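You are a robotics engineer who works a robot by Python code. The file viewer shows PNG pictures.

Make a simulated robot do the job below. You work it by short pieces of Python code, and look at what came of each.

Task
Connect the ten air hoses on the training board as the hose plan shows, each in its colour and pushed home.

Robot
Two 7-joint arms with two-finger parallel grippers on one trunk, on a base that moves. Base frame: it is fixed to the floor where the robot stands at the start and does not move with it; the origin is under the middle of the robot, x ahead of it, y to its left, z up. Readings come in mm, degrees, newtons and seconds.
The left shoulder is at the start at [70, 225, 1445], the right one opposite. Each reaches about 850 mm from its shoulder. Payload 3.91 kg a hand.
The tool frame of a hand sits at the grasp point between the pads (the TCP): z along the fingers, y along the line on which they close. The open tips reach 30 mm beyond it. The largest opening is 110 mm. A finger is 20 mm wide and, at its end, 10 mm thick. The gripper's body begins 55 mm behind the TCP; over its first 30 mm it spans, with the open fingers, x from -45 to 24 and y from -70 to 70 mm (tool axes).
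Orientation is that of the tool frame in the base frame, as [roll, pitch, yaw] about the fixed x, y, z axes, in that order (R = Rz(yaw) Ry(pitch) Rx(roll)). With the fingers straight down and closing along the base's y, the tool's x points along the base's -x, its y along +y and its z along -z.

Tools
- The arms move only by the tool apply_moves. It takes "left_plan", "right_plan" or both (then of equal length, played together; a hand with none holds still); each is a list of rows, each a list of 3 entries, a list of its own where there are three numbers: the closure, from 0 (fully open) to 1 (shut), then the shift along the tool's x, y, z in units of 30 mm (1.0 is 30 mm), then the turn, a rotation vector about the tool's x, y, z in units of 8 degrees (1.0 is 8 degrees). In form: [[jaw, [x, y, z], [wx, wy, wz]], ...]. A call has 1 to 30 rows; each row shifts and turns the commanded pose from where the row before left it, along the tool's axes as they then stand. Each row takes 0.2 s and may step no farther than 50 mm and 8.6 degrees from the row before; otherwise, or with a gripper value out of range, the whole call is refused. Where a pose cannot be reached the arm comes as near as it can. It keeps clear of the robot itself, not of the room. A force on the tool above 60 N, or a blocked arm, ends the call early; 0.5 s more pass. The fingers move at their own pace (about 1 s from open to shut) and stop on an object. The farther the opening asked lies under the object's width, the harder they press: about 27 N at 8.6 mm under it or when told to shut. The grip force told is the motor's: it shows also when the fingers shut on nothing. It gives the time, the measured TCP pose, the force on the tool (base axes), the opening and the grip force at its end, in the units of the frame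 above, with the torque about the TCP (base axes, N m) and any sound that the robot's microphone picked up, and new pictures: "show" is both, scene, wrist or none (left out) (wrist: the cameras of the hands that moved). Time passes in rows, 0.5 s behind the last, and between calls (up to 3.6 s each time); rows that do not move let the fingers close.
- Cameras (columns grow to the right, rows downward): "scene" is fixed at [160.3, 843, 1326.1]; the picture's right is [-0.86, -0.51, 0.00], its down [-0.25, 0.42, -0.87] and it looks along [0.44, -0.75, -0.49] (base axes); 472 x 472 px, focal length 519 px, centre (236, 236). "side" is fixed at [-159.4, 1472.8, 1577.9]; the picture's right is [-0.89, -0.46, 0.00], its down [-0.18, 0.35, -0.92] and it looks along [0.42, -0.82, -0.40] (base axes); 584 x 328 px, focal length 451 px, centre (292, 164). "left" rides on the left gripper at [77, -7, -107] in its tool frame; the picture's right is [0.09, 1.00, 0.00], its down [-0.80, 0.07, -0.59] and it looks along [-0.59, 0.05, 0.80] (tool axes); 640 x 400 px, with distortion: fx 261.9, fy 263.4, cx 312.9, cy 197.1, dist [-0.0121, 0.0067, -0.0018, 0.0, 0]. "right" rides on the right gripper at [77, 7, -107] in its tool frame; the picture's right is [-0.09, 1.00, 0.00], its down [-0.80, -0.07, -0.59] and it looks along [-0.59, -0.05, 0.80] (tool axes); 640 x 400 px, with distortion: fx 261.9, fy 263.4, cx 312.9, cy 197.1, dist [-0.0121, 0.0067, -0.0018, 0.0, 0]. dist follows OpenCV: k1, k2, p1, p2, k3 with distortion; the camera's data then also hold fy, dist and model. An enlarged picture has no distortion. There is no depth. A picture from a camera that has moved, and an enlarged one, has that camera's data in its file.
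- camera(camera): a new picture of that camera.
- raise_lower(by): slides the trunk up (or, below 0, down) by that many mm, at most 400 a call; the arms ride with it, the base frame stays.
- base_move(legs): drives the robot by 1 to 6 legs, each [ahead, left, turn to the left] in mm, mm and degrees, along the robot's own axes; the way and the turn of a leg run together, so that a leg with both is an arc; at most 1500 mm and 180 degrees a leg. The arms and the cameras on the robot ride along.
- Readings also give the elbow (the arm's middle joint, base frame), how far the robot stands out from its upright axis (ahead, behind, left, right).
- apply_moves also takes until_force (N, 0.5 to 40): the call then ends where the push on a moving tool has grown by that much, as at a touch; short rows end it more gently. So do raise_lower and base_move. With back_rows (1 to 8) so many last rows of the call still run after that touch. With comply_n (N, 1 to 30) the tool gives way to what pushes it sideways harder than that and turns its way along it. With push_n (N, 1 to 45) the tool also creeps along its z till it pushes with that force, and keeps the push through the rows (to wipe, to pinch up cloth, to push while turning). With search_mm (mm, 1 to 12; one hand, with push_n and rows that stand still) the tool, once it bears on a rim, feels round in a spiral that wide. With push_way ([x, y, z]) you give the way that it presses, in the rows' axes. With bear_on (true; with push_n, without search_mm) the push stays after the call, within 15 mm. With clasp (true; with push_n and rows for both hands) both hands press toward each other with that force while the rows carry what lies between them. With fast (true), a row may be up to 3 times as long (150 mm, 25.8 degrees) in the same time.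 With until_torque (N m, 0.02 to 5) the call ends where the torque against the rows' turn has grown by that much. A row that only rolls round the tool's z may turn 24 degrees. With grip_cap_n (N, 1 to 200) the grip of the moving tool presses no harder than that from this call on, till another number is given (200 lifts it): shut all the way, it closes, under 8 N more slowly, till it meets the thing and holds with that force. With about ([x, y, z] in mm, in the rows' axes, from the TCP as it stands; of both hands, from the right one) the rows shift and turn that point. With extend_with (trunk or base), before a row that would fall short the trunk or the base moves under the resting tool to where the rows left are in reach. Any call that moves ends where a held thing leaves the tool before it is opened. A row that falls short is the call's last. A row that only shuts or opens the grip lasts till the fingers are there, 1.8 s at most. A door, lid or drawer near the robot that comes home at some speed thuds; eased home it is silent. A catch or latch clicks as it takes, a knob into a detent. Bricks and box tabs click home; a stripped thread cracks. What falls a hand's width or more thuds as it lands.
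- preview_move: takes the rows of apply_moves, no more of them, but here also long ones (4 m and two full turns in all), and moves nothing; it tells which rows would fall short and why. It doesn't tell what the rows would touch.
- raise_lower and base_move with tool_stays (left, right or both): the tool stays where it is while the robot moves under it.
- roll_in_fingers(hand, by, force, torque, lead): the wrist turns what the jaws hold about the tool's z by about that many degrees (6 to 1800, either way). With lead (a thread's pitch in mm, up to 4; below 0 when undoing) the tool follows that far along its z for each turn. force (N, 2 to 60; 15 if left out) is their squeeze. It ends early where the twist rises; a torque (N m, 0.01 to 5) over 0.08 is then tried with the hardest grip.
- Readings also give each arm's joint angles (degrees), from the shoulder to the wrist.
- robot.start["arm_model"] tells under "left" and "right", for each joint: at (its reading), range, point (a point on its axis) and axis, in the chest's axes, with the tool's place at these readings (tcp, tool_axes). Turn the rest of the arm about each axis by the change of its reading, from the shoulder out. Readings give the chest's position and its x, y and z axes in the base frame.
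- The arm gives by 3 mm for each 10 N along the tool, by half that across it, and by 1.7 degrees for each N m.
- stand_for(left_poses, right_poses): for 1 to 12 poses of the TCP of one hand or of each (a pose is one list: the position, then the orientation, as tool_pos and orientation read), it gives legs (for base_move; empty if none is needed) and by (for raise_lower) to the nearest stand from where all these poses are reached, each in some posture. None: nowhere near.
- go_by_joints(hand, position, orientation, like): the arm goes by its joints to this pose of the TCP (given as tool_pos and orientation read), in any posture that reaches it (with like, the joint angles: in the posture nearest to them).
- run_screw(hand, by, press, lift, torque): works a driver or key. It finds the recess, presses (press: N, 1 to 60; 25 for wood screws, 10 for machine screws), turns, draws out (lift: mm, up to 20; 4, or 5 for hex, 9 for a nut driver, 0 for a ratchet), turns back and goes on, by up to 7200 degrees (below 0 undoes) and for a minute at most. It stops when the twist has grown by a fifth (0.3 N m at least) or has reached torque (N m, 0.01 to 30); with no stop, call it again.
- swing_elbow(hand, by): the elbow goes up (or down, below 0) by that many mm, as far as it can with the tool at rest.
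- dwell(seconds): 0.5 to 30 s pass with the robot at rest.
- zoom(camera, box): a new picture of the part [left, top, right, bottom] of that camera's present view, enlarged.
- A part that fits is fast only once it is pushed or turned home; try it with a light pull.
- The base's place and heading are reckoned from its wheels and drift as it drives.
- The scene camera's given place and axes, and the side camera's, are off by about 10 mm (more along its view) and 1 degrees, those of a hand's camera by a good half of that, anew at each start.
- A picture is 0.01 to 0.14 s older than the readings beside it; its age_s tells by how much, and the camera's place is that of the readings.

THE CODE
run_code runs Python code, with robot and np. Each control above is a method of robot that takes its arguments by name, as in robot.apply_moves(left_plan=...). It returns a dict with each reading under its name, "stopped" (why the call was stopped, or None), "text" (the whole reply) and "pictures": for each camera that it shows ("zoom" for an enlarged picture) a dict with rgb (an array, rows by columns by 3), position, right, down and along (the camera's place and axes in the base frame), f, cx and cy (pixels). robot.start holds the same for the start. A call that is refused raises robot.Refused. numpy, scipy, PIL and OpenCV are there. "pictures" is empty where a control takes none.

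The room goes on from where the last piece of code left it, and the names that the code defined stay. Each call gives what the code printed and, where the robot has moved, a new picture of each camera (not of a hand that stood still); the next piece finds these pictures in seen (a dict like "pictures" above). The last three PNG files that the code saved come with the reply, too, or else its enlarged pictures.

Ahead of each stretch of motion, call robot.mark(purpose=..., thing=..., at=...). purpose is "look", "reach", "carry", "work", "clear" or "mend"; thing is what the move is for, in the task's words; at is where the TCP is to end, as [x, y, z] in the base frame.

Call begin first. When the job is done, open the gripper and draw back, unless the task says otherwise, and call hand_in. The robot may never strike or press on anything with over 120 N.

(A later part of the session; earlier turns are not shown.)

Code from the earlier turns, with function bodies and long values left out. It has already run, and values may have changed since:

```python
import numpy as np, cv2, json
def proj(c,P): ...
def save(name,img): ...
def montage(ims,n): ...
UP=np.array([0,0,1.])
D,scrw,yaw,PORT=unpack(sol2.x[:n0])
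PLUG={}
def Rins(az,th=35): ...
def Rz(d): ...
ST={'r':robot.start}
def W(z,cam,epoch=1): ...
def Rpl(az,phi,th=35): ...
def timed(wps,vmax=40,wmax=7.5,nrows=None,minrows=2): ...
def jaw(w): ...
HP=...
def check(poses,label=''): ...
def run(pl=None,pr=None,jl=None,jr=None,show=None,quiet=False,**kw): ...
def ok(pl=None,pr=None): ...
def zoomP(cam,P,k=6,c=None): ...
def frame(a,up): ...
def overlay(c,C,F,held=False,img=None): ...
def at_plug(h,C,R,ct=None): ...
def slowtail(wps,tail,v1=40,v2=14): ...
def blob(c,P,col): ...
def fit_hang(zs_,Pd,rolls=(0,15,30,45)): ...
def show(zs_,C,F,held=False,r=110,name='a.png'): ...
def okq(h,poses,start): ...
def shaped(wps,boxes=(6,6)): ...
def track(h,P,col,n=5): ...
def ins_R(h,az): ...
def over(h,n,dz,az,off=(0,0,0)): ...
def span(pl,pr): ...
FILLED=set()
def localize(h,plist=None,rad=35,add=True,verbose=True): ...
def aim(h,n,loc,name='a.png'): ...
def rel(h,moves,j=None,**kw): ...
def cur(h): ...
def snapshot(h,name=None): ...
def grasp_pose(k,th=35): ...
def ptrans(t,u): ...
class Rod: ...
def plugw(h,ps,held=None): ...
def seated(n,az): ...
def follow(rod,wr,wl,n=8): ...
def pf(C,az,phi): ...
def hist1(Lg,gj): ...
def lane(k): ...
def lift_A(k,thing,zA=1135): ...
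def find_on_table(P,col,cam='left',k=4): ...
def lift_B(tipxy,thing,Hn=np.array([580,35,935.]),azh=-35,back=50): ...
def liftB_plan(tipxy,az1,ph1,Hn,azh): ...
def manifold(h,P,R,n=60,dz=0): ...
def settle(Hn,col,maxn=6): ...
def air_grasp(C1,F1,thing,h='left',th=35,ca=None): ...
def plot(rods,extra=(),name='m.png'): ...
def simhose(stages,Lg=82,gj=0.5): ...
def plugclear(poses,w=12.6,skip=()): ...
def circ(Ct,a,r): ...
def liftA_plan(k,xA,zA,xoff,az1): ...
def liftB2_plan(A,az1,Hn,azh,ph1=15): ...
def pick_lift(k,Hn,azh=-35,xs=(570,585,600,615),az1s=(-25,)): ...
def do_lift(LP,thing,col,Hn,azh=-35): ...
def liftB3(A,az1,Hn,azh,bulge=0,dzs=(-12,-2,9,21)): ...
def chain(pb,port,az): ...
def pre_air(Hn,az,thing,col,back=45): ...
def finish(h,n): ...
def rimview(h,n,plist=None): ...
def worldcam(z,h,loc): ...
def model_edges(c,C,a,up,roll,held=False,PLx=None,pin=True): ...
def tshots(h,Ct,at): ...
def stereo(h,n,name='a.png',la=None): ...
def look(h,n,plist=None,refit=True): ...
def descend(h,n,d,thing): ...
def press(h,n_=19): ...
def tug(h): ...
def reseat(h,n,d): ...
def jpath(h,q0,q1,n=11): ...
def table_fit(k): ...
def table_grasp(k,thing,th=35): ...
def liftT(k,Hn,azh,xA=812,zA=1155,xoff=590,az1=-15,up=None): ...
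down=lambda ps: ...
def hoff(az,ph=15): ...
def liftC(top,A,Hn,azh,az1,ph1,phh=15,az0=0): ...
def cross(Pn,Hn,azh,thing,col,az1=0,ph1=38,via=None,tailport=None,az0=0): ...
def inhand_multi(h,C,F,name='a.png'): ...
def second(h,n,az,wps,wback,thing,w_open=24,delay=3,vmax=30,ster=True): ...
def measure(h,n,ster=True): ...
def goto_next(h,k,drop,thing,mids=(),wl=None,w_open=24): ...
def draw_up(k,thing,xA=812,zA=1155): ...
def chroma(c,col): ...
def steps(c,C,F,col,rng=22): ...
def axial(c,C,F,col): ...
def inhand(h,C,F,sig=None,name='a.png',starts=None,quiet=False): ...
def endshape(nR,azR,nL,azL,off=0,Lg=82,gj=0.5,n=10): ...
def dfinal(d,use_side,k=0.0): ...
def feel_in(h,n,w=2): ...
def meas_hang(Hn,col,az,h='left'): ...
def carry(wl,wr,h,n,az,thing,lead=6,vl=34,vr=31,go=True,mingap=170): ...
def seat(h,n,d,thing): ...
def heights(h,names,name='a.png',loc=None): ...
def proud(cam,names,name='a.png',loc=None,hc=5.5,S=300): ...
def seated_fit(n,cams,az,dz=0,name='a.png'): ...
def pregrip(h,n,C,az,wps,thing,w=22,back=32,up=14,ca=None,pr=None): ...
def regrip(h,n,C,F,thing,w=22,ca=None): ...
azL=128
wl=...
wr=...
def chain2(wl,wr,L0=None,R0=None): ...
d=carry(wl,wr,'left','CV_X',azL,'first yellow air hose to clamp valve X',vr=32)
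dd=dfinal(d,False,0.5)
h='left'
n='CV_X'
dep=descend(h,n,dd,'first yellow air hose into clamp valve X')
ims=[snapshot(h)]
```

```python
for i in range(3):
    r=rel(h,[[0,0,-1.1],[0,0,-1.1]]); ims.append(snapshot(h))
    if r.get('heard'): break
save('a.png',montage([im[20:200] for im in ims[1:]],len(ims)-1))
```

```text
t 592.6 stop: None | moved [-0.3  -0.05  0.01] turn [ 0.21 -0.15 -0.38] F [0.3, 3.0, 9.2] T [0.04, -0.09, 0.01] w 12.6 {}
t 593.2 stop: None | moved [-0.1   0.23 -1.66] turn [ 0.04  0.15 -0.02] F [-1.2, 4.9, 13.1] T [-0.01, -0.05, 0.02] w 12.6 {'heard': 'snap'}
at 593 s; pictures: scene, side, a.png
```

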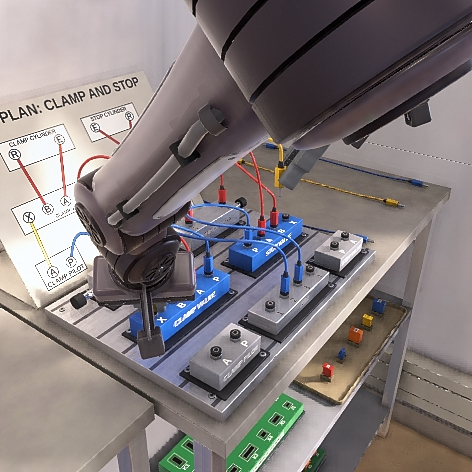

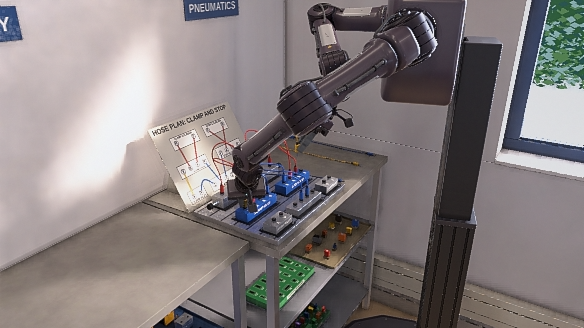

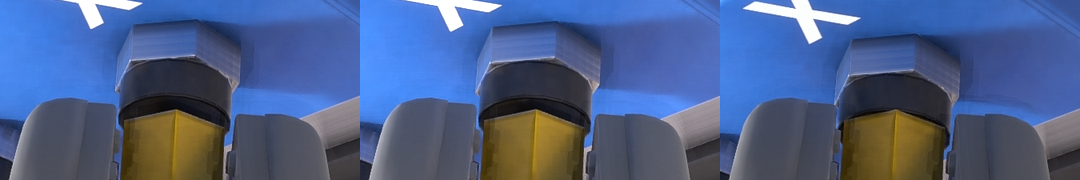

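```python
def press(h,n_=21): return rel(h,[[0,0,0]]*5,push_n=n_,push_way=[0,0,-1])
r=rel(h,[[0,0,0]]*3,push_n=20,push_way=[0,0,-1]); a=snapshot(h); r=tug(h); b=snapshot(h); print(r['_tug'])
if r['_tug']: FILLED.add('CV_X')
loc=localize('left',add=False,verbose=False); proud('left',['CV_B','CV_A','CV_P','CC_R','A2'],'b.png',loc=loc); save('m.png',montage([a,b],2))
CB=seated_fit('CV_B',['left','right'],200,0.7,'a.png')
```

```text
t 594.2 stop: None | moved [-0.5  -0.52 -0.6 ] turn [-0.26 -0.13 -0.26] F [-2.6, 4.6, 21.2] T [-0.02, -0.01, 0.0] w 12.6 {'left_mean force': [-3.09, 3.85, 18.69], 'right_mean force': [0.03, -0.01, -0.27]}
t 594.9 stop: None | moved [ 0.01 -0.47  0.31] turn [0.62 0.4  0.19] F [3.2, 2.1, -2.2] T [0.12, -0.1, 0.07] w 12.6 {}
True
loc left ['CP_P', 'SP_A', 'A1'] corr [-0.19  0.65 -0.82 -0.12  0.    0.04] res [0.5 0.3 0.9] sd [0.25 0.93 0.67]
CV_B  boot-collar 34.39 body-collar 5.61  (zt 29.55 zm 0.76 zb -4.85 y0 3.0 q 0 49 92)
CV_A  boot-collar 37.12 body-collar 5.30  (zt 31.97 zm 0.15 zb -5.15 y0 -0.2 q 108 99 65)
CV_P  boot-collar 33.65 body-collar 5.35  (zt 28.60 zm 0.30 zb -5.05 y0 1.9 q 1 65 70)
CC_R  boot-collar 34.90 body-collar 5.45  (zt 29.93 zm 0.47 zb -4.98 y0 0.2 q 0 104 61)
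A2    boot-collar 37.88 body-collar 5.91  (zt 32.62 zm 0.65 zb -5.26 y0 -0.5 q 73 65 90)
loc left ['CP_P', 'SP_A', 'A1'] corr [-0.18  0.65 -0.82 -0.12  0.    0.04] res [0.5 0.3 0.9] sd [0.25 0.93 0.67]
loc right ['CP_P', 'CP_A'] corr [-0.32 -0.45 -0.34 -0.03  0.03 -0.02] res [0.2 0.2] sd [0.77 0.82 0.99]
CV_B [ 0.12  0.4  12.77] axis [-0.02 -0.02 -1.  ] edge az 205.6 {'n': 112, 'inl': 0.78, 'med': 0.41, 'sd': array([0.07, 0.09, 0.07, 1.13, 0.37, 0.49])}
at 595 s; pictures: scene, side, b.png, m.png, a.png
```

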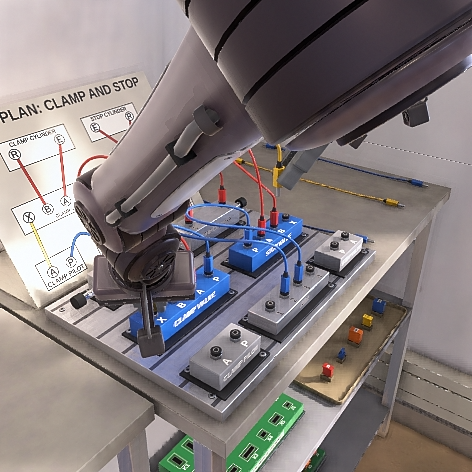

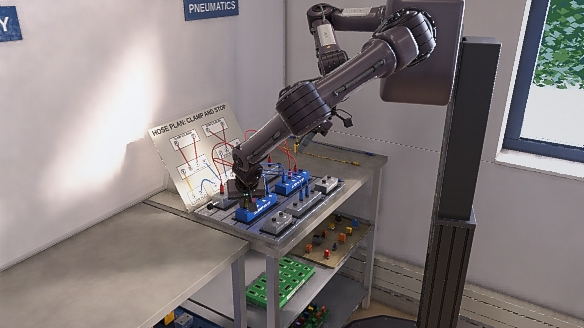

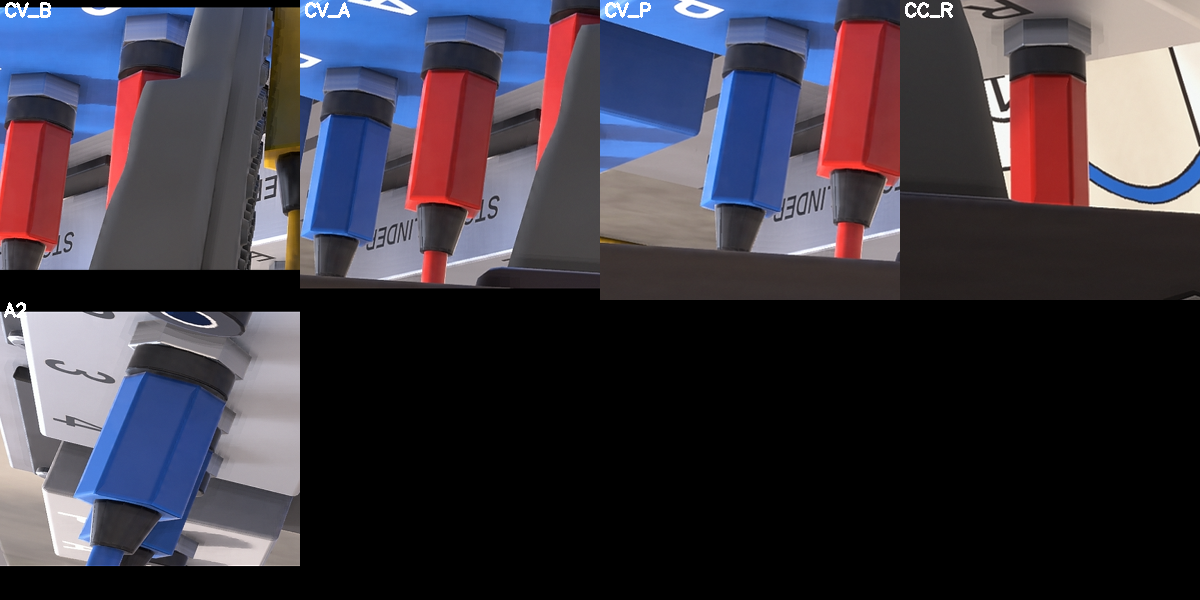

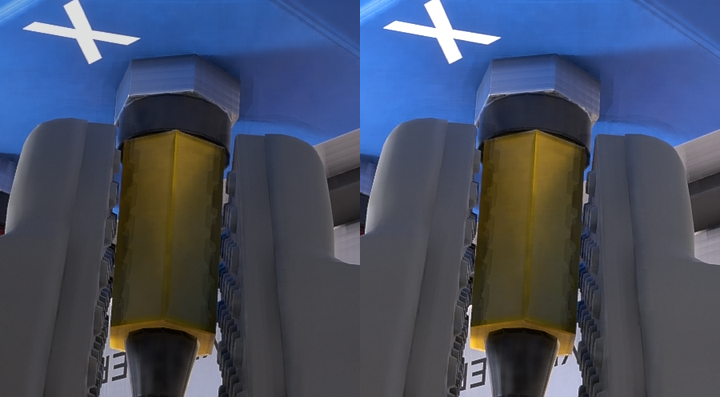

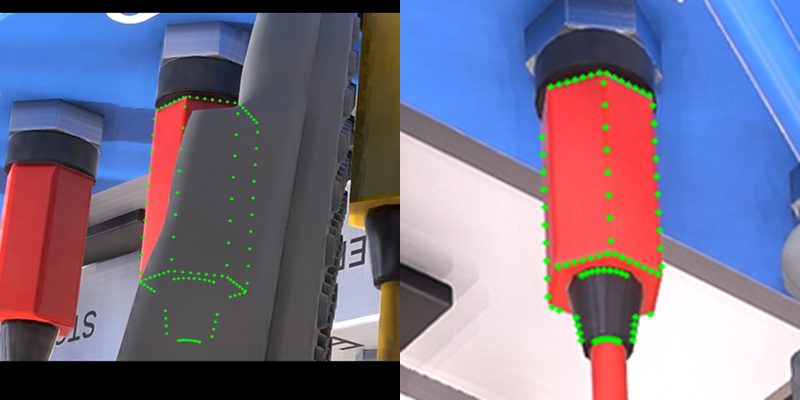

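```python
R=Rins(145.6); goal=CB[0]-R@np.array([-4.,0,25.])
for w in(18,20,22): print(w,plugclear([(goal+Rz(145.6)@[b_,0,b_*0.45],R) for b_ in(32,24,16,8,0)],w,skip=('CV_B',)))
for ca in([-4.,0,25.],[-4.,0,28.],[-2.,0,28.]):
    goal=CB[0]-R@np.array(ca); print(ca,plugclear([(goal+Rz(145.6)@[b_,0,b_*1.2],R) for b_ in(32,24,16,8,0)],20,skip=('CV_B',)))
```

```text
18 (np.float64(3.5), 'CV_X', 4)
20 (np.float64(2.6), 'CV_X', 4)
22 (np.float64(1.8), 'CV_X', 4)
[-4.0, 0, 25.0] (np.float64(2.6), 'CV_X', 4)
[-4.0, 0, 28.0] (np.float64(4.4), 'CV_X', 4)
[-2.0, 0, 28.0] (np.float64(4.4), 'CV_X', 4)
at 595 s; pictures: none, as the robot has not moved
```

```python
ca=np.array([-4.,0,27.5])
G=pregrip('left','CV_B',CB[0],145.6,[(np.array([487,437,968.]),Rins(138))],'red air hose plug in clamp valve B, not fully home',w=19,back=30,up=18,ca=ca)
```

```text
left 8 rows; clearance {'table': (62, 0), 'board': (46, 0), 'blocks': (13, 0), 'plan': (202, 0), 'wallR': (769, 7), 'wallB': (371, 0)}
(np.float64(6.1), 'CV_X', 0) (np.float64(4.4), 'CV_X', 2)
t 597.5 stopped: None
  left [491.5, 413.5, 952.0] [-179.4, 35.2, 145.6] F [-0.7, -0.2, -0.3] w 18.7 gf 0.0 q [53.2, 51.3, -98.0, 97.6, -17.7, -17.2, 68.8] elb [186.1, 675.7, 1318.4]
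  right [395.4, 308.9, 1102.8] [179.7, 34.9, -138.0] F [0.0, 0.2, 0.1] w 12.4 gf 26.5 q [89.5, 12.4, -114.1, 123.3, -59.5, -47.6, 162.9] elb [468.4, 0.5, 1430.0]
  chest [61.8, 194.9, 1443.6] base [57.5, 193.4, 11.9] {"left joints allow a turn about the tool's z of": [260.0, -180.0]}
at 597 s; pictures: scene, left, side
```

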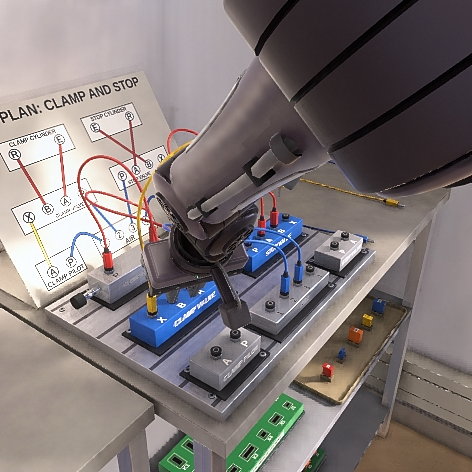

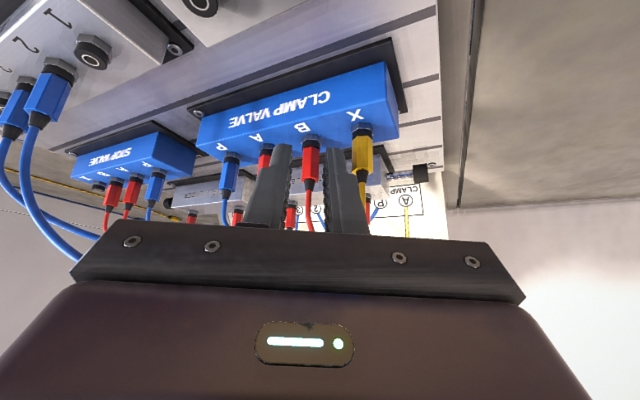

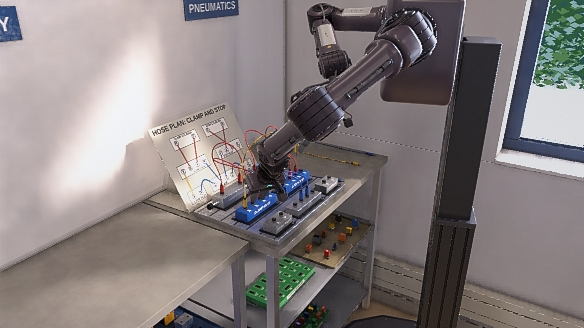

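```python
def repress(h,n,C,F,thing,w=19,ca=None):
    if not regrip(h,n,C,F,thing,w=w,ca=ca): print('not seen'); return
    wd=ST['r'][h+'_gripper_width']; a=snapshot(h)
    if not 11.8<wd<13.4 or np.linalg.norm(ST['r'][h+'_force'])>9: print('grip odd'); return
    robot.mark(purpose='work',thing=thing,at=list(cur(h)[0]-[0,0,1])); r=rel(h,[[0,0,0]]*4,push_n=20,push_way=[0,0,-1]); b=snapshot(h)
    F0=r[h+'_force'][2]; r=rel(h,[[0,0,F0/2.2/2]]*2); save('a.png',montage([a,b,snapshot(h)],3)); return True
C_,F_=CB; F_=frame(F_[:,0],Rz(145.6)@[1,0,0])
repress('left','CV_B',C_,F_,'red air hose plug in clamp valve B',ca=ca)
```

```text
loc left ['SV_X', 'A1'] corr [-2.01  0.27 -0.13 -0.08 -0.01 -0.  ] res [0.1 0.1] sd [0.24 0.88 0.77]
seen [-0.44  0.07  0.25] edge az 144.2 {'n': 69, 'inl': 0.83, 'med': 0.39, 'sd': array([0.24, 0.06, 0.48, 0.75, 0.28, 0.21])}
t 599.4 stopped: None
  left [519.3, 395.4, 936.0] [-179.9, 35.0, 144.1] F [0.0, -0.1, -0.8] w 12.3 gf 26.7 q [54.1, 44.0, -98.8, 89.6, -18.0, -15.7, 68.9] elb [217.7, 655.1, 1309.0]
  right [395.0, 308.8, 1102.8] [179.7, 34.9, -138.0] F [-0.4, 1.0, -1.1] w 12.4 gf 27.1 q [89.3, 12.4, -114.3, 123.3, -59.3, -47.7, 162.7] elb [471.4, 4.1, 1432.5]
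  chest [61.6, 195.7, 1445.5] base [57.5, 193.4, 11.9] {"left joints allow a turn about the tool's z of": [270.0, -190.0]}
t 600.4 stop: None | moved [ 0.73  0.23 -1.83] turn [-0.48 -0.87  0.1 ] F [-5.6, 3.2, 21.0] T [-0.14, -0.04, -0.05] w 12.3 {'left_mean force': [-4.24, 2.18, 14.17], 'right_mean force': [-0.21, -0.14, -0.2]}
t 601.1 stop: None | moved [-0.35 -0.17 -0.43] turn [ 0.77  0.59 -0.05] F [-0.2, 0.9, 1.1] T [-0.04, -0.04, 0.02] w 12.3 {}
at 601 s; pictures: scene, left, side, b.png, a.png
```

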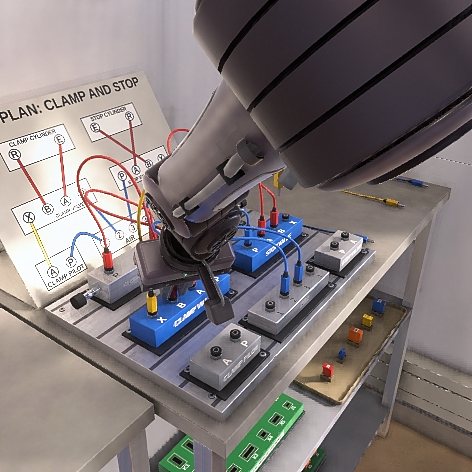

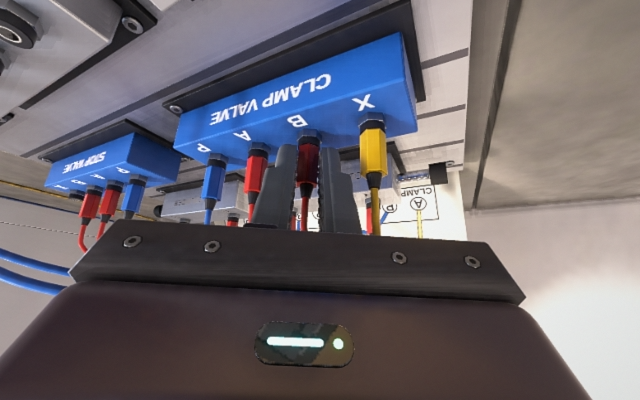

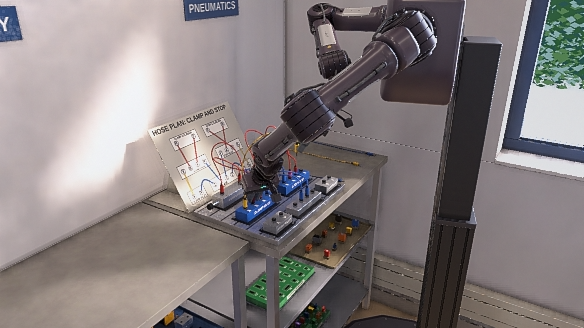

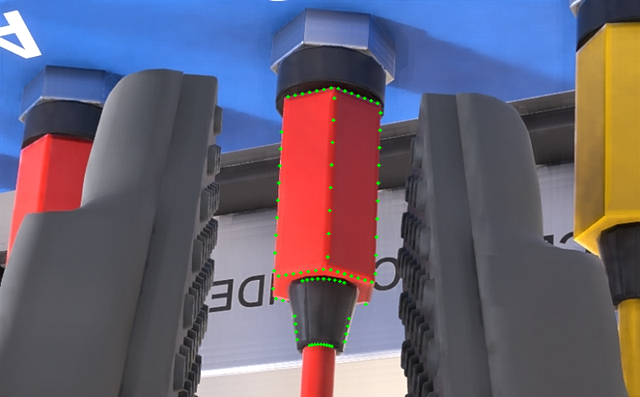

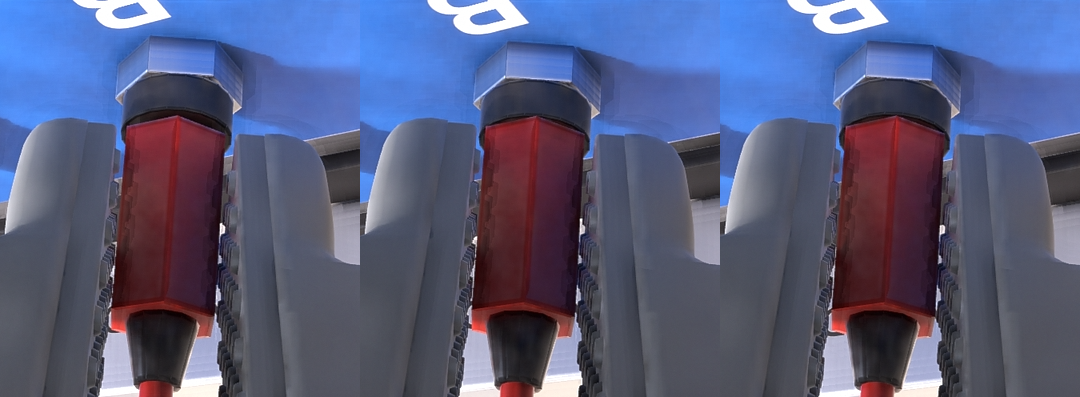

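```python
CR=seated_fit('CC_R',['scene','side'],165,0.5,'a.png'); SE=seated_fit('SC_E',['scene','right'],165,0.8,'b.png')
for nm,(C_,F_) in(('CC_R',CR),('SC_E',SE)):
    a0=np.degrees(np.arctan2(F_[1,2],F_[0,2]))%360
    for az in(a0-60,a0):
        R=Rins(az); g=C_-R@ca; check([(g,R)],nm+' %.0f'%az); print(plugclear([(g,R)],20,skip=(nm,)))
```

```text
CC_R [-0.07  0.2  12.21] axis [-0.03  0.02 -1.  ] edge az 166.9 {'n': 218, 'inl': 0.76, 'med': 0.44, 'sd': array([0.37, 0.35, 0.56, 1.39, 0.72, 0.57])}
loc right ['CP_P', 'CP_A'] corr [-0.13 -0.63 -0.56 -0.07  0.02 -0.04] res [0.2 0.2] sd [0.76 0.86 1.05]
SC_E [ 0.96  0.19 12.62] axis [ 0.01 -0.01 -1.  ] edge az 152.7 {'n': 134, 'inl': 0.7, 'med': 0.51, 'sd': array([0.17, 0.1 , 0.22, 0.93, 0.55, 0.33])}
CC_R 107 1 rows; clearance {'table': (69, 0), 'board': (53, 0), 'blocks': (14, 0), 'plan': (101, 0), 'wallR': (795, 0), 'wallB': (235, 0)}
(np.float64(50.1), 'CV_X', 0)
CC_R 167 1 rows; clearance {'table': (69, 0), 'board': (53, 0), 'blocks': (14, 0), 'plan': (113, 0), 'wallR': (749, 0), 'wallB': (278, 0)}
(np.float64(42.3), 'CV_X', 0)
SC_E 93 1 rows; clearance {'table': (70, 0), 'board': (54, 0), 'blocks': (15, 0), 'plan': (97, 0), 'wallR': (615, 0), 'wallB': (227, 0)}
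(np.float64(31.1), 'CC_R', 0)
SC_E 153 1 rows; clearance {'table': (70, 0), 'board': (54, 0), 'blocks': (15, 0), 'plan': (108, 0), 'wallR': (572, 0), 'wallB': (272, 0)}
(np.float64(36.5), 'CV_P', 0)
at 601 s; pictures: a.png, b.png
```

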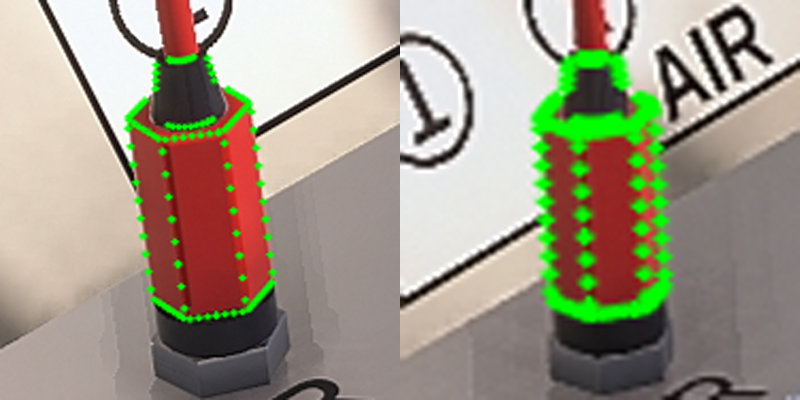

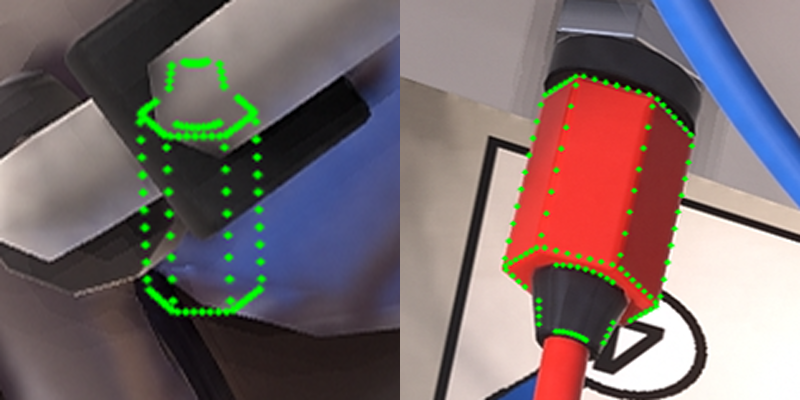

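```python
d=second('right','CP_A',200,[over('right','CP_A',125,210,off=(-8,-50,0)),over('right','CP_A',50,201,off=(-3,-4,0))],[(np.array([465,500,1010.]),Rins(130)),(np.array([465,635,1010.]),Rins(110))],'first yellow air hose to clamp pilot A',delay=5,vmax=24,w_open=19)
```

```text
right 16 rows; clearance {'table': (84, 15), 'board': (68, 15), 'blocks': (38, 15), 'plan': (318, 15), 'wallR': (574, 4), 'wallB': (490, 4)}
left 16 rows; clearance {'table': (64, 0), 'board': (48, 0), 'blocks': (14, 0), 'plan': (206, 0), 'wallR': (754, 0), 'wallB': (386, 0)}
(np.float64(85.9), 'A2', 16) (np.float64(12.8), 'CV_X', 0) (np.float64(85.9), 'A2', 0)
t 605.2 stopped: None
  left [465.5, 634.1, 1012.3] [-179.8, 35.1, 110.3] F [0.5, 0.7, 0.1] w 39.7 gf 0.0 q [71.2, 63.9, -103.2, 74.1, -45.5, 32.7, 23.6] elb [162.4, 711.3, 1393.4]
  right [404.2, 436.4, 954.8] [179.1, 34.8, -160.7] F [-0.1, 0.0, -0.1] w 12.4 gf 26.5 q [53.0, -9.1, -105.1, 72.2, -45.4, -63.6, 143.7] elb [383.9, 95.5, 1261.6]
  chest [60.6, 198.2, 1444.6] base [57.5, 193.4, 11.9] {"left joints allow a turn about the tool's z of": [210.0, -160.0], "right joints allow a turn about the tool's z of": [130.0, -50.0]}
right in hand [-7.06 -0.03 26.74] angle 34.9 side -0.1 tip [ 7.82 -0.09 48.07] contrast [135, 47] corner h -4.3
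loc right ['CP_P', 'CP_A', 'A1'] corr [-1.36 -1.1  -0.88  0.01  0.03 -0.06] res [0.1 0.1 0.1] sd [0.36 0.22 0.23]
tip->port (base) [  1.21   0.43 -12.77] plug axis [-0.01  0.01 -1.  ]
loc left ['CP_A'] corr [-0.83  0.03 -0.08  0.01  0.04 -0.07] res [0.1] sd [0.75 1.11 0.82]
side view shift (np.int64(14), np.float64(-0.18012106295801933), np.float64(0.1324184290228216)) along [ 1.    0.02 -0.01]
at 605 s; pictures: scene, right, left, side, b.png, a.png
```

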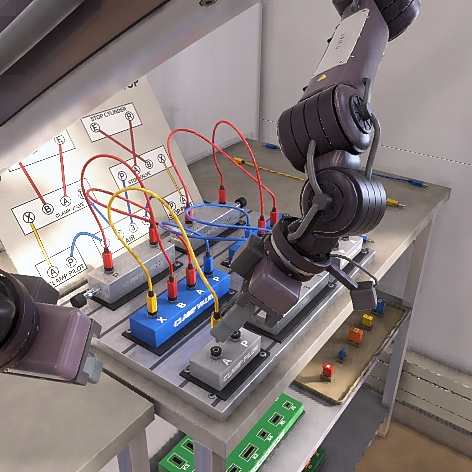

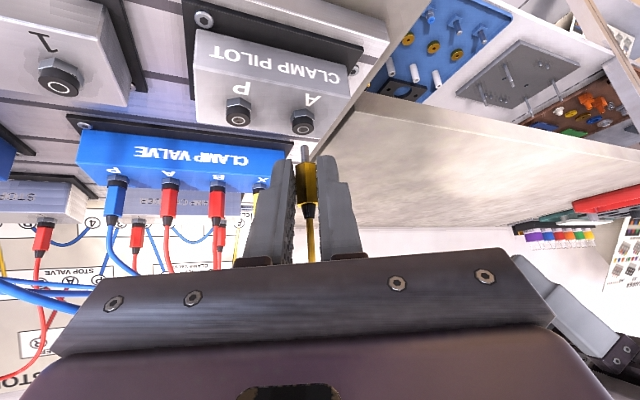

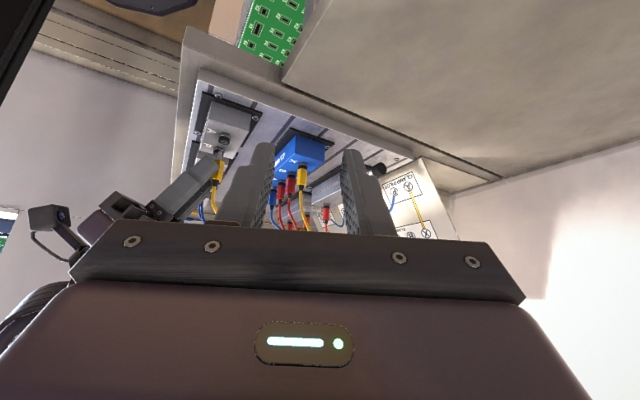

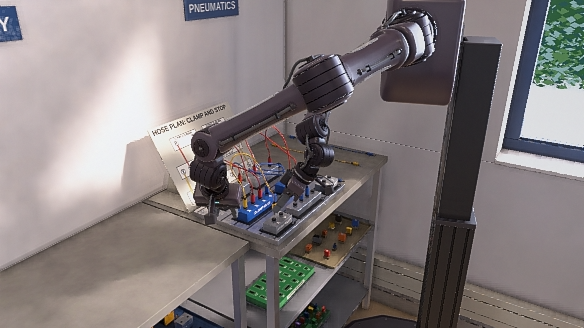

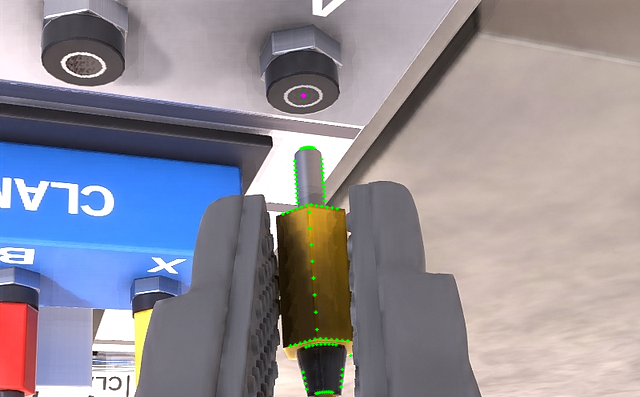

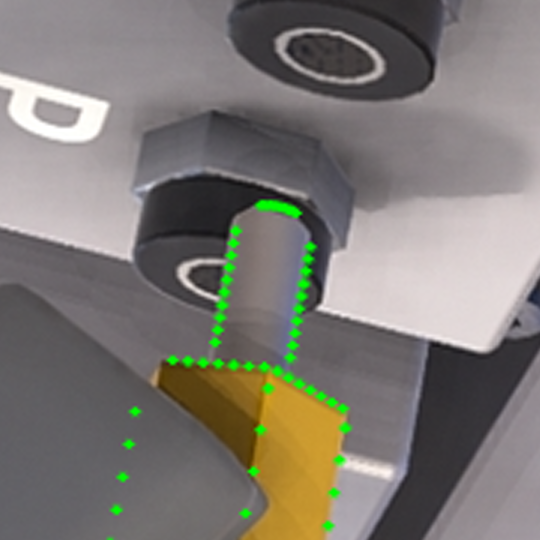

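```python
dd=dfinal(d,True,0.1); print(dd)
seat('right','CP_A',dd,'first yellow air hose into clamp pilot A')
```

```text
side view says 0.21
[  1.37   0.48 -12.86]
t 607.4 stop stopped in row 7 ( depth ~10.3 F [1.0, -1.3, -3.8]
t 608.9 stop: None | moved [-2.39  0.58 -3.78] turn [ 0.49 -0.88 -0.11] F [0.3, -7.4, 20.8] T [-0.1, -0.35, -0.15] w 12.4 {'left_mean force': [-0.12, 0.0, -0.24], 'right_mean force': [0.26, -5.6, 11.45], 'heard': 'snap'}
t 609.6 stop: None | moved [ 1.75 -0.33 -0.33] turn [-0.52  0.88  0.31] F [-0.6, -4.6, -5.9] T [-0.14, 0.07, -0.1] w 12.4 {}
SEATED CP_A
at 610 s; pictures: scene, right, side, a.png
```

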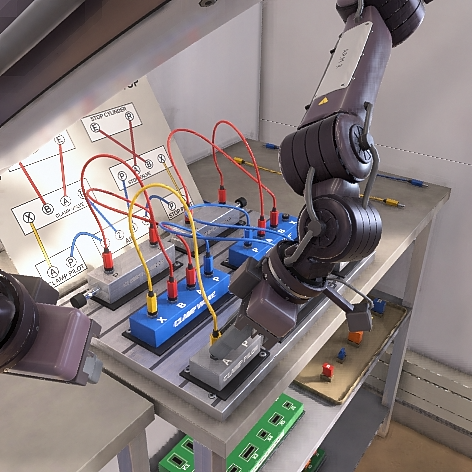

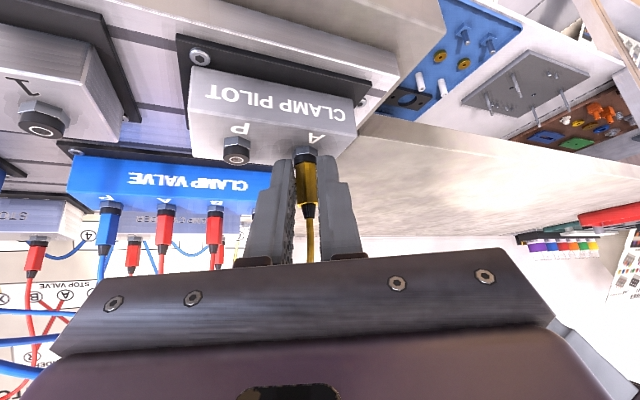

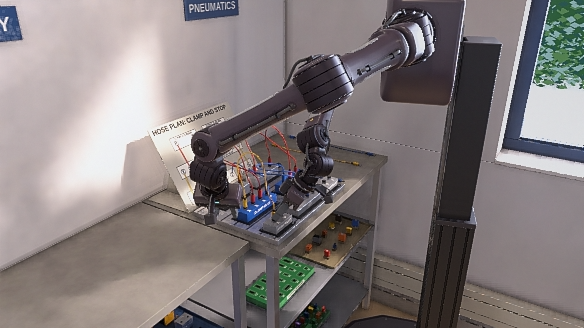

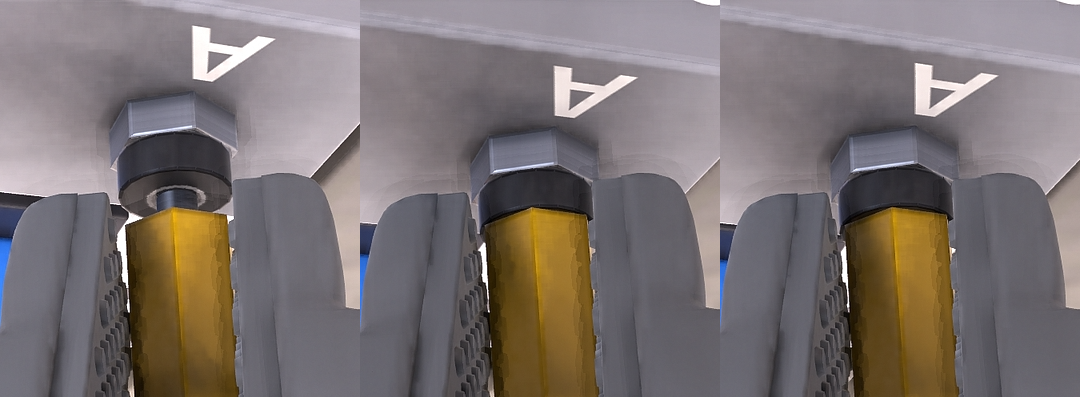

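```python
A2f=seated_fit('A2',['scene','side'],180,0.6,'a.png')
Pg,Rg=grasp_pose((10,'f')); print(Pg,PLUG[10,'f']); check([(Pg,Rg)],'grasp'); print(HP)
zs=zoomP('scene',np.array([570,-345,845.]),k=2.6); im=zs['rgb'].copy()
for X in(PLUG[10,'f'][0],PLUG[10,'n'][0]): cv2.circle(im,tuple(int(v) for v in proj(zs,X)),4,(0,255,0),1)
cv2.polylines(im,[proj(zs,np.array([[x,-393-(x-274)*0.084,839] for x in(300,870)])).astype(np.int32)],False,(255,0,255),1)
save('b.png',cv2.resize(im,None,fx=2,fy=2,interpolation=cv2.INTER_CUBIC))
```

```text
A2 [-0.73 -0.54 13.68] axis [ 0.02  0.01 -1.  ] edge az 151.4 {'n': 57, 'inl': 0.54, 'med': 0.85, 'sd': array([0.65, 0.59, 0.75, 2.84, 1.7 , 1.4 ])}
[ 753.47 -357.88  867.1 ] (array([ 771.27, -359.18,  845.3 ]), np.float64(-0.07272151537534947))
grasp 1 rows; clearance {'table': (3, 0), 'board': (310, 0), 'blocks': (362, 0), 'plan': (330, 0), 'wallR': (12, 0), 'wallB': (93, 0)}
[[ -10.  -22.   30.]
 [ -10.  -22.    0.]
 [ -10.  -22.  -30.]
 [ -10.   22.   30.]
 [ -10.   22.    0.]
 [ -10.   22.  -30.]
 [  10.  -22.   30.]
 [  10.  -22.    0.]
 [  10.  -22.  -30.]
 [  10.   22.   30.]
 [  10.   22.    0.]
 [  10.   22.  -30.]
 [ -23.  -62.  -55.]
 [ -23.  -62.  -85.]
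 [ -23.  -62. -100.]
 [ -23.   62.  -55.]
 [ -23.   62.  -85.]
 [ -23.   62. -100.]
 [  24.  -62.  -55.]
 [  24.  -62.  -85.]
 [  24.  -62. -100.]
 [  24.   62.  -55.]
 [  24.   62.  -85.]
 [  24.   62. -100.]
 [ -45.  -62.  -55.]
 [ -45.  -62.  -85.]
 [ -45.    0.  -55.]
 [ -45.    0.  -85.]
 [ -45.   62.  -55.]
 [ -45.   62.  -85.]
 [  67.  -20. -134.]
 [  67.  -20. -100.]
 [  67.   20. -134.]
 [  67.   20. -100.]
 [ 101.  -20. -134.]
 [ 101.  -20. -100.]
 [ 101.   20. -134.]
 [ 101.   20. -100.]]
at 610 s; pictures: a.png, b.png
```

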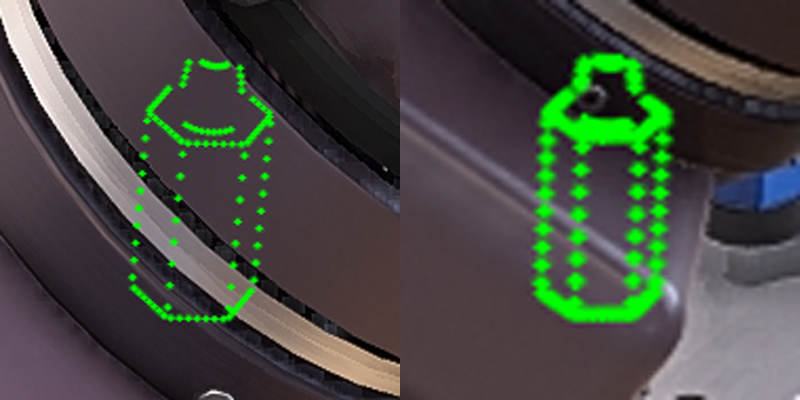

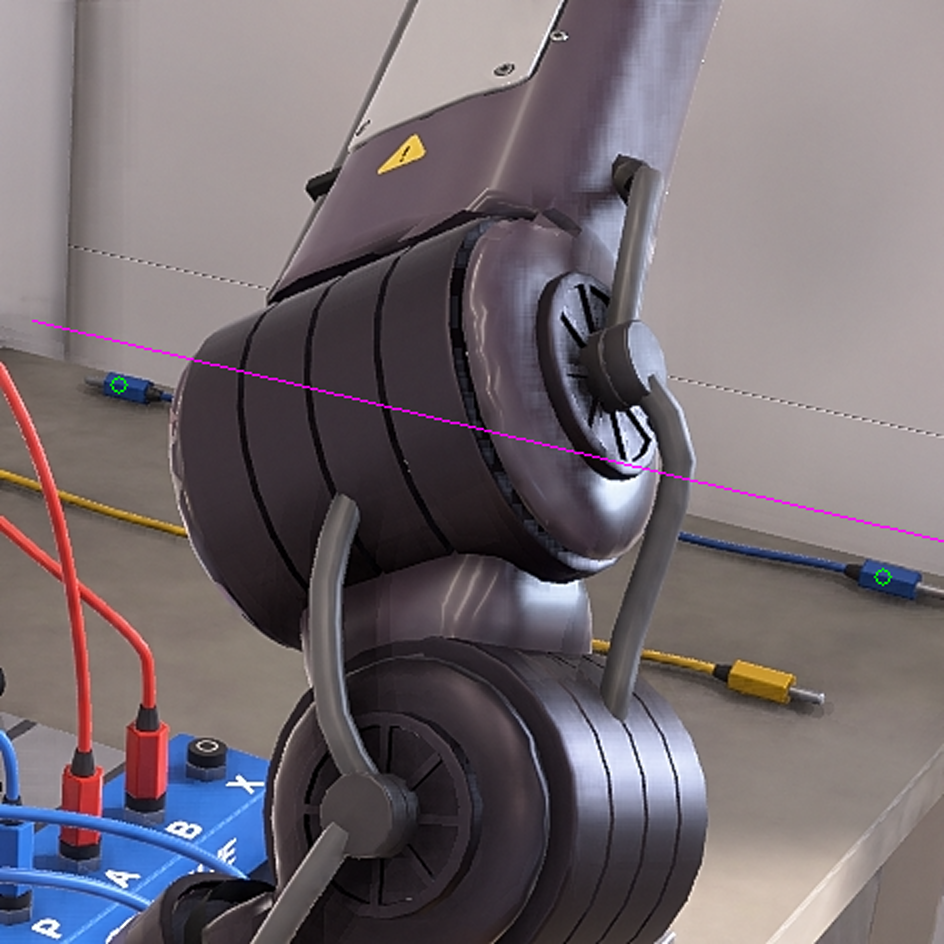

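```python
L0,R0=cur('left'),cur('right'); C2=PORT['A2']+[0,0,12.6]; Rl=Rins(180); goal=C2-Rl@ca; pre=goal+[-28,0,18]
wr=[R0,(R0[0]-R0[1][:,2]*45,R0[1]),(np.array([365,340,1060.]),Rins(215)),(np.array([410,110,1110.]),Rins(250)),(np.array([560,-130,1115.]),Rpl(295,50)),(np.array([700,-300,1075.]),Rpl(342,8))]
wl=[L0,(np.array([375,540,1030.]),Rins(135)),(np.array([342,400,1000.]),Rins(165)),(np.array([350,305,965.]),Rins(178)),(pre,Rl)]
pr=[R0]+timed(wr,vmax=44,wmax=8.2); pl=timed(wl,vmax=30); pl=[L0]*(len(pr)-len(pl))+pl
check(pl,'L'); check(pr,'R'); print(plugclear(pr[2:],22),plugclear(pl,30),plugclear([(goal,Rl)],19,skip=('A2',)),[int(np.linalg.norm(a[0]-b[0])) for a,b in zip(pl,pr)])
good=len(pr)<=30 and ok(pl,pr) and ok(pl[2::2]+[(goal-[0,0,10],Rl)],pr[2::2]+[pr[-1]]); print(good)
if good:
    N=len(pr); robot.mark(purpose='reach',thing='third blue air hose; left hand to the plug in AIR 2',at=list(Pg)); run(pl,pr,jr=[jaw(22)]*5+[jaw(26)]*(N-5),jl=[jaw(40)]*(N-14)+[jaw(19)]*14,show='both')
```

```text
L 28 rows; clearance {'table': (74, 27), 'board': (58, 27), 'blocks': (34, 27), 'plan': (333, 0), 'wallR': (615, 27), 'wallB': (439, 11)}
R 28 rows; clearance {'table': (58, 0), 'board': (42, 0), 'blocks': (12, 0), 'plan': (279, 20), 'wallR': (74, 27), 'wallB': (149, 27)}
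(np.float64(28.0), 'CP_A', 0) (np.float64(16.8), 'A3', 27) (np.float64(11.4), 'A3', 0) [224, 224, 229, 248, 278, 315, 355, 395, 435, 475, 514, 554, 584, 604, 619, 633, 643, 651, 658, 665, 672, 676, 679, 681, 681, 683, 685, 686]
True
t 617.3 stopped: None
  left [362.2, 282.5, 941.7] [179.8, 34.7, -180.0] F [-0.7, -0.3, -1.0] w 18.8 gf 0.0 q [35.4, 33.7, -110.5, 109.4, 32.7, -67.3, 65.7] elb [188.7, 605.0, 1232.7]
  right [701.6, -297.9, 1072.8] [-179.6, -46.9, -18.2] F [0.6, 0.3, 0.2] w 25.8 gf 0.0 q [78.5, 82.5, -114.1, 82.9, -12.5, -20.3, -65.4] elb [281.3, -290.3, 1422.0]
  chest [60.6, 190.5, 1443.5] base [57.5, 193.4, 11.9] {"left joints allow a turn about the tool's z of": [360.0, -190.0], "right joints allow a turn about the tool's z of": [240.0, -110.0]}
at 617 s; pictures: scene, right, left, side
```

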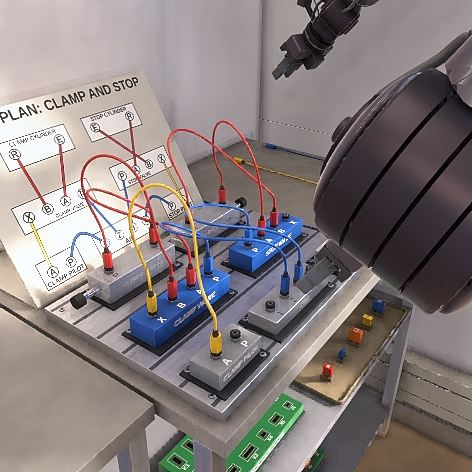

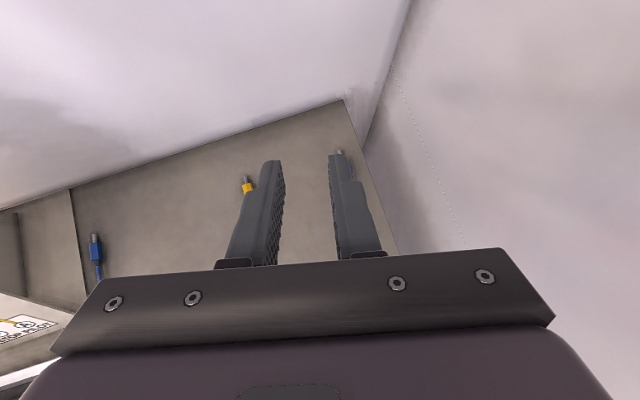

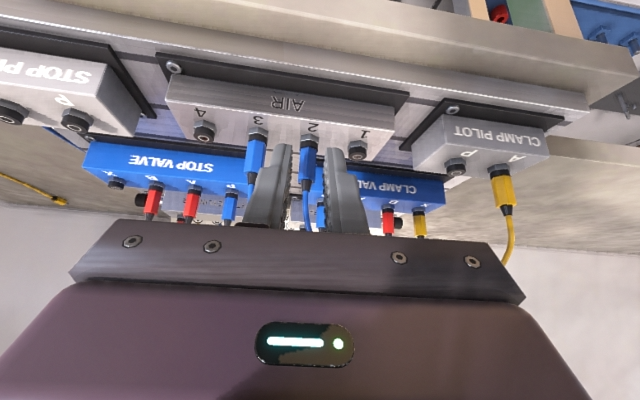

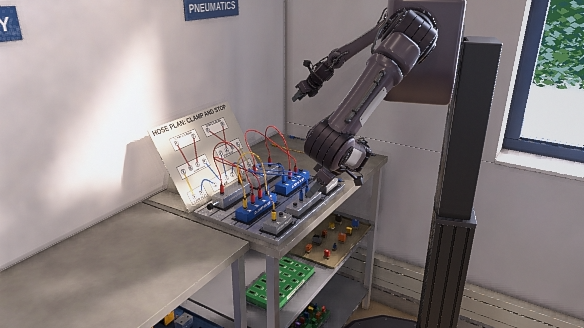

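```python
repress('left','A2',C2,frame(-UP,Rz(180)@[1,0,0]),'blue air hose plug in AIR 2',ca=ca)
zr=W(robot.zoom(camera='right',box=[300,10,540,260])['pictures']['zoom'],'right'); zsn=W(robot.zoom(camera='scene',box=[230,40,380,190])['pictures']['zoom'],'scene')
en=lambda im:cv2.cvtColor(cv2.createCLAHE(3,(4,4)).apply(cv2.cvtColor(im,cv2.COLOR_RGB2GRAY)),cv2.COLOR_GRAY2RGB)
print(zr['rgb'].shape,zsn['rgb'].shape); save('b.png',cv2.resize(en(zr['rgb']),None,fx=2,fy=2)); save('m.png',cv2.resize(en(zsn['rgb']),None,fx=2,fy=2))
```

```text
loc left ['SV_X', 'CP_P', 'SP_P', 'A4', 'A1'] corr [-2.32  0.43  0.44 -0.02  0.02  0.06] res [0.7 0.3 1.  0.5 0.2] sd [0.17 0.19 0.15]
seen [ 0.07 -0.07 -0.27] edge az 183.9 {'n': 77, 'inl': 0.68, 'med': 0.5, 'sd': array([0.26, 0.06, 0.5 , 0.9 , 0.27, 0.22])}
t 620.0 stopped: None
  left [392.8, 282.0, 926.3] [180.0, 35.3, -176.6] F [-1.2, 2.5, 0.4] w 12.3 gf 27.1 q [32.6, 31.0, -103.8, 102.9, 26.8, -66.0, 69.7] elb [187.1, 590.0, 1216.1]
  right [701.7, -298.3, 1072.3] [-179.6, -46.9, -18.2] F [0.0, -0.4, 0.5] w 25.8 gf 0.0 q [78.3, 82.3, -114.2, 82.7, -12.2, -20.2, -65.4] elb [284.7, -291.7, 1423.8]
  chest [60.5, 191.0, 1445.9] base [57.5, 193.4, 11.9] {"left joints allow a turn about the tool's z of": [360.0, -190.0]}
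t 621.1 stop: None | moved [-0.67 -1.19 -1.14] turn [ 0.2  -0.75  0.68] F [-5.0, 7.8, 19.4] T [0.26, -0.16, 0.16] w 12.3 {'left_mean force': [-3.95, 5.95, 16.82], 'right_mean force': [0.13, -0.08, 0.32]}
t 621.7 stop: None | moved [0.29 0.66 0.11] turn [ 0.07  0.65 -0.35] F [-1.0, 2.3, 0.3] T [0.05, 0.06, 0.06] w 12.3 {}
(397, 640, 3) (472, 472, 3)
at 622 s; pictures: scene, left, side, a.png, b.png, m.png
```

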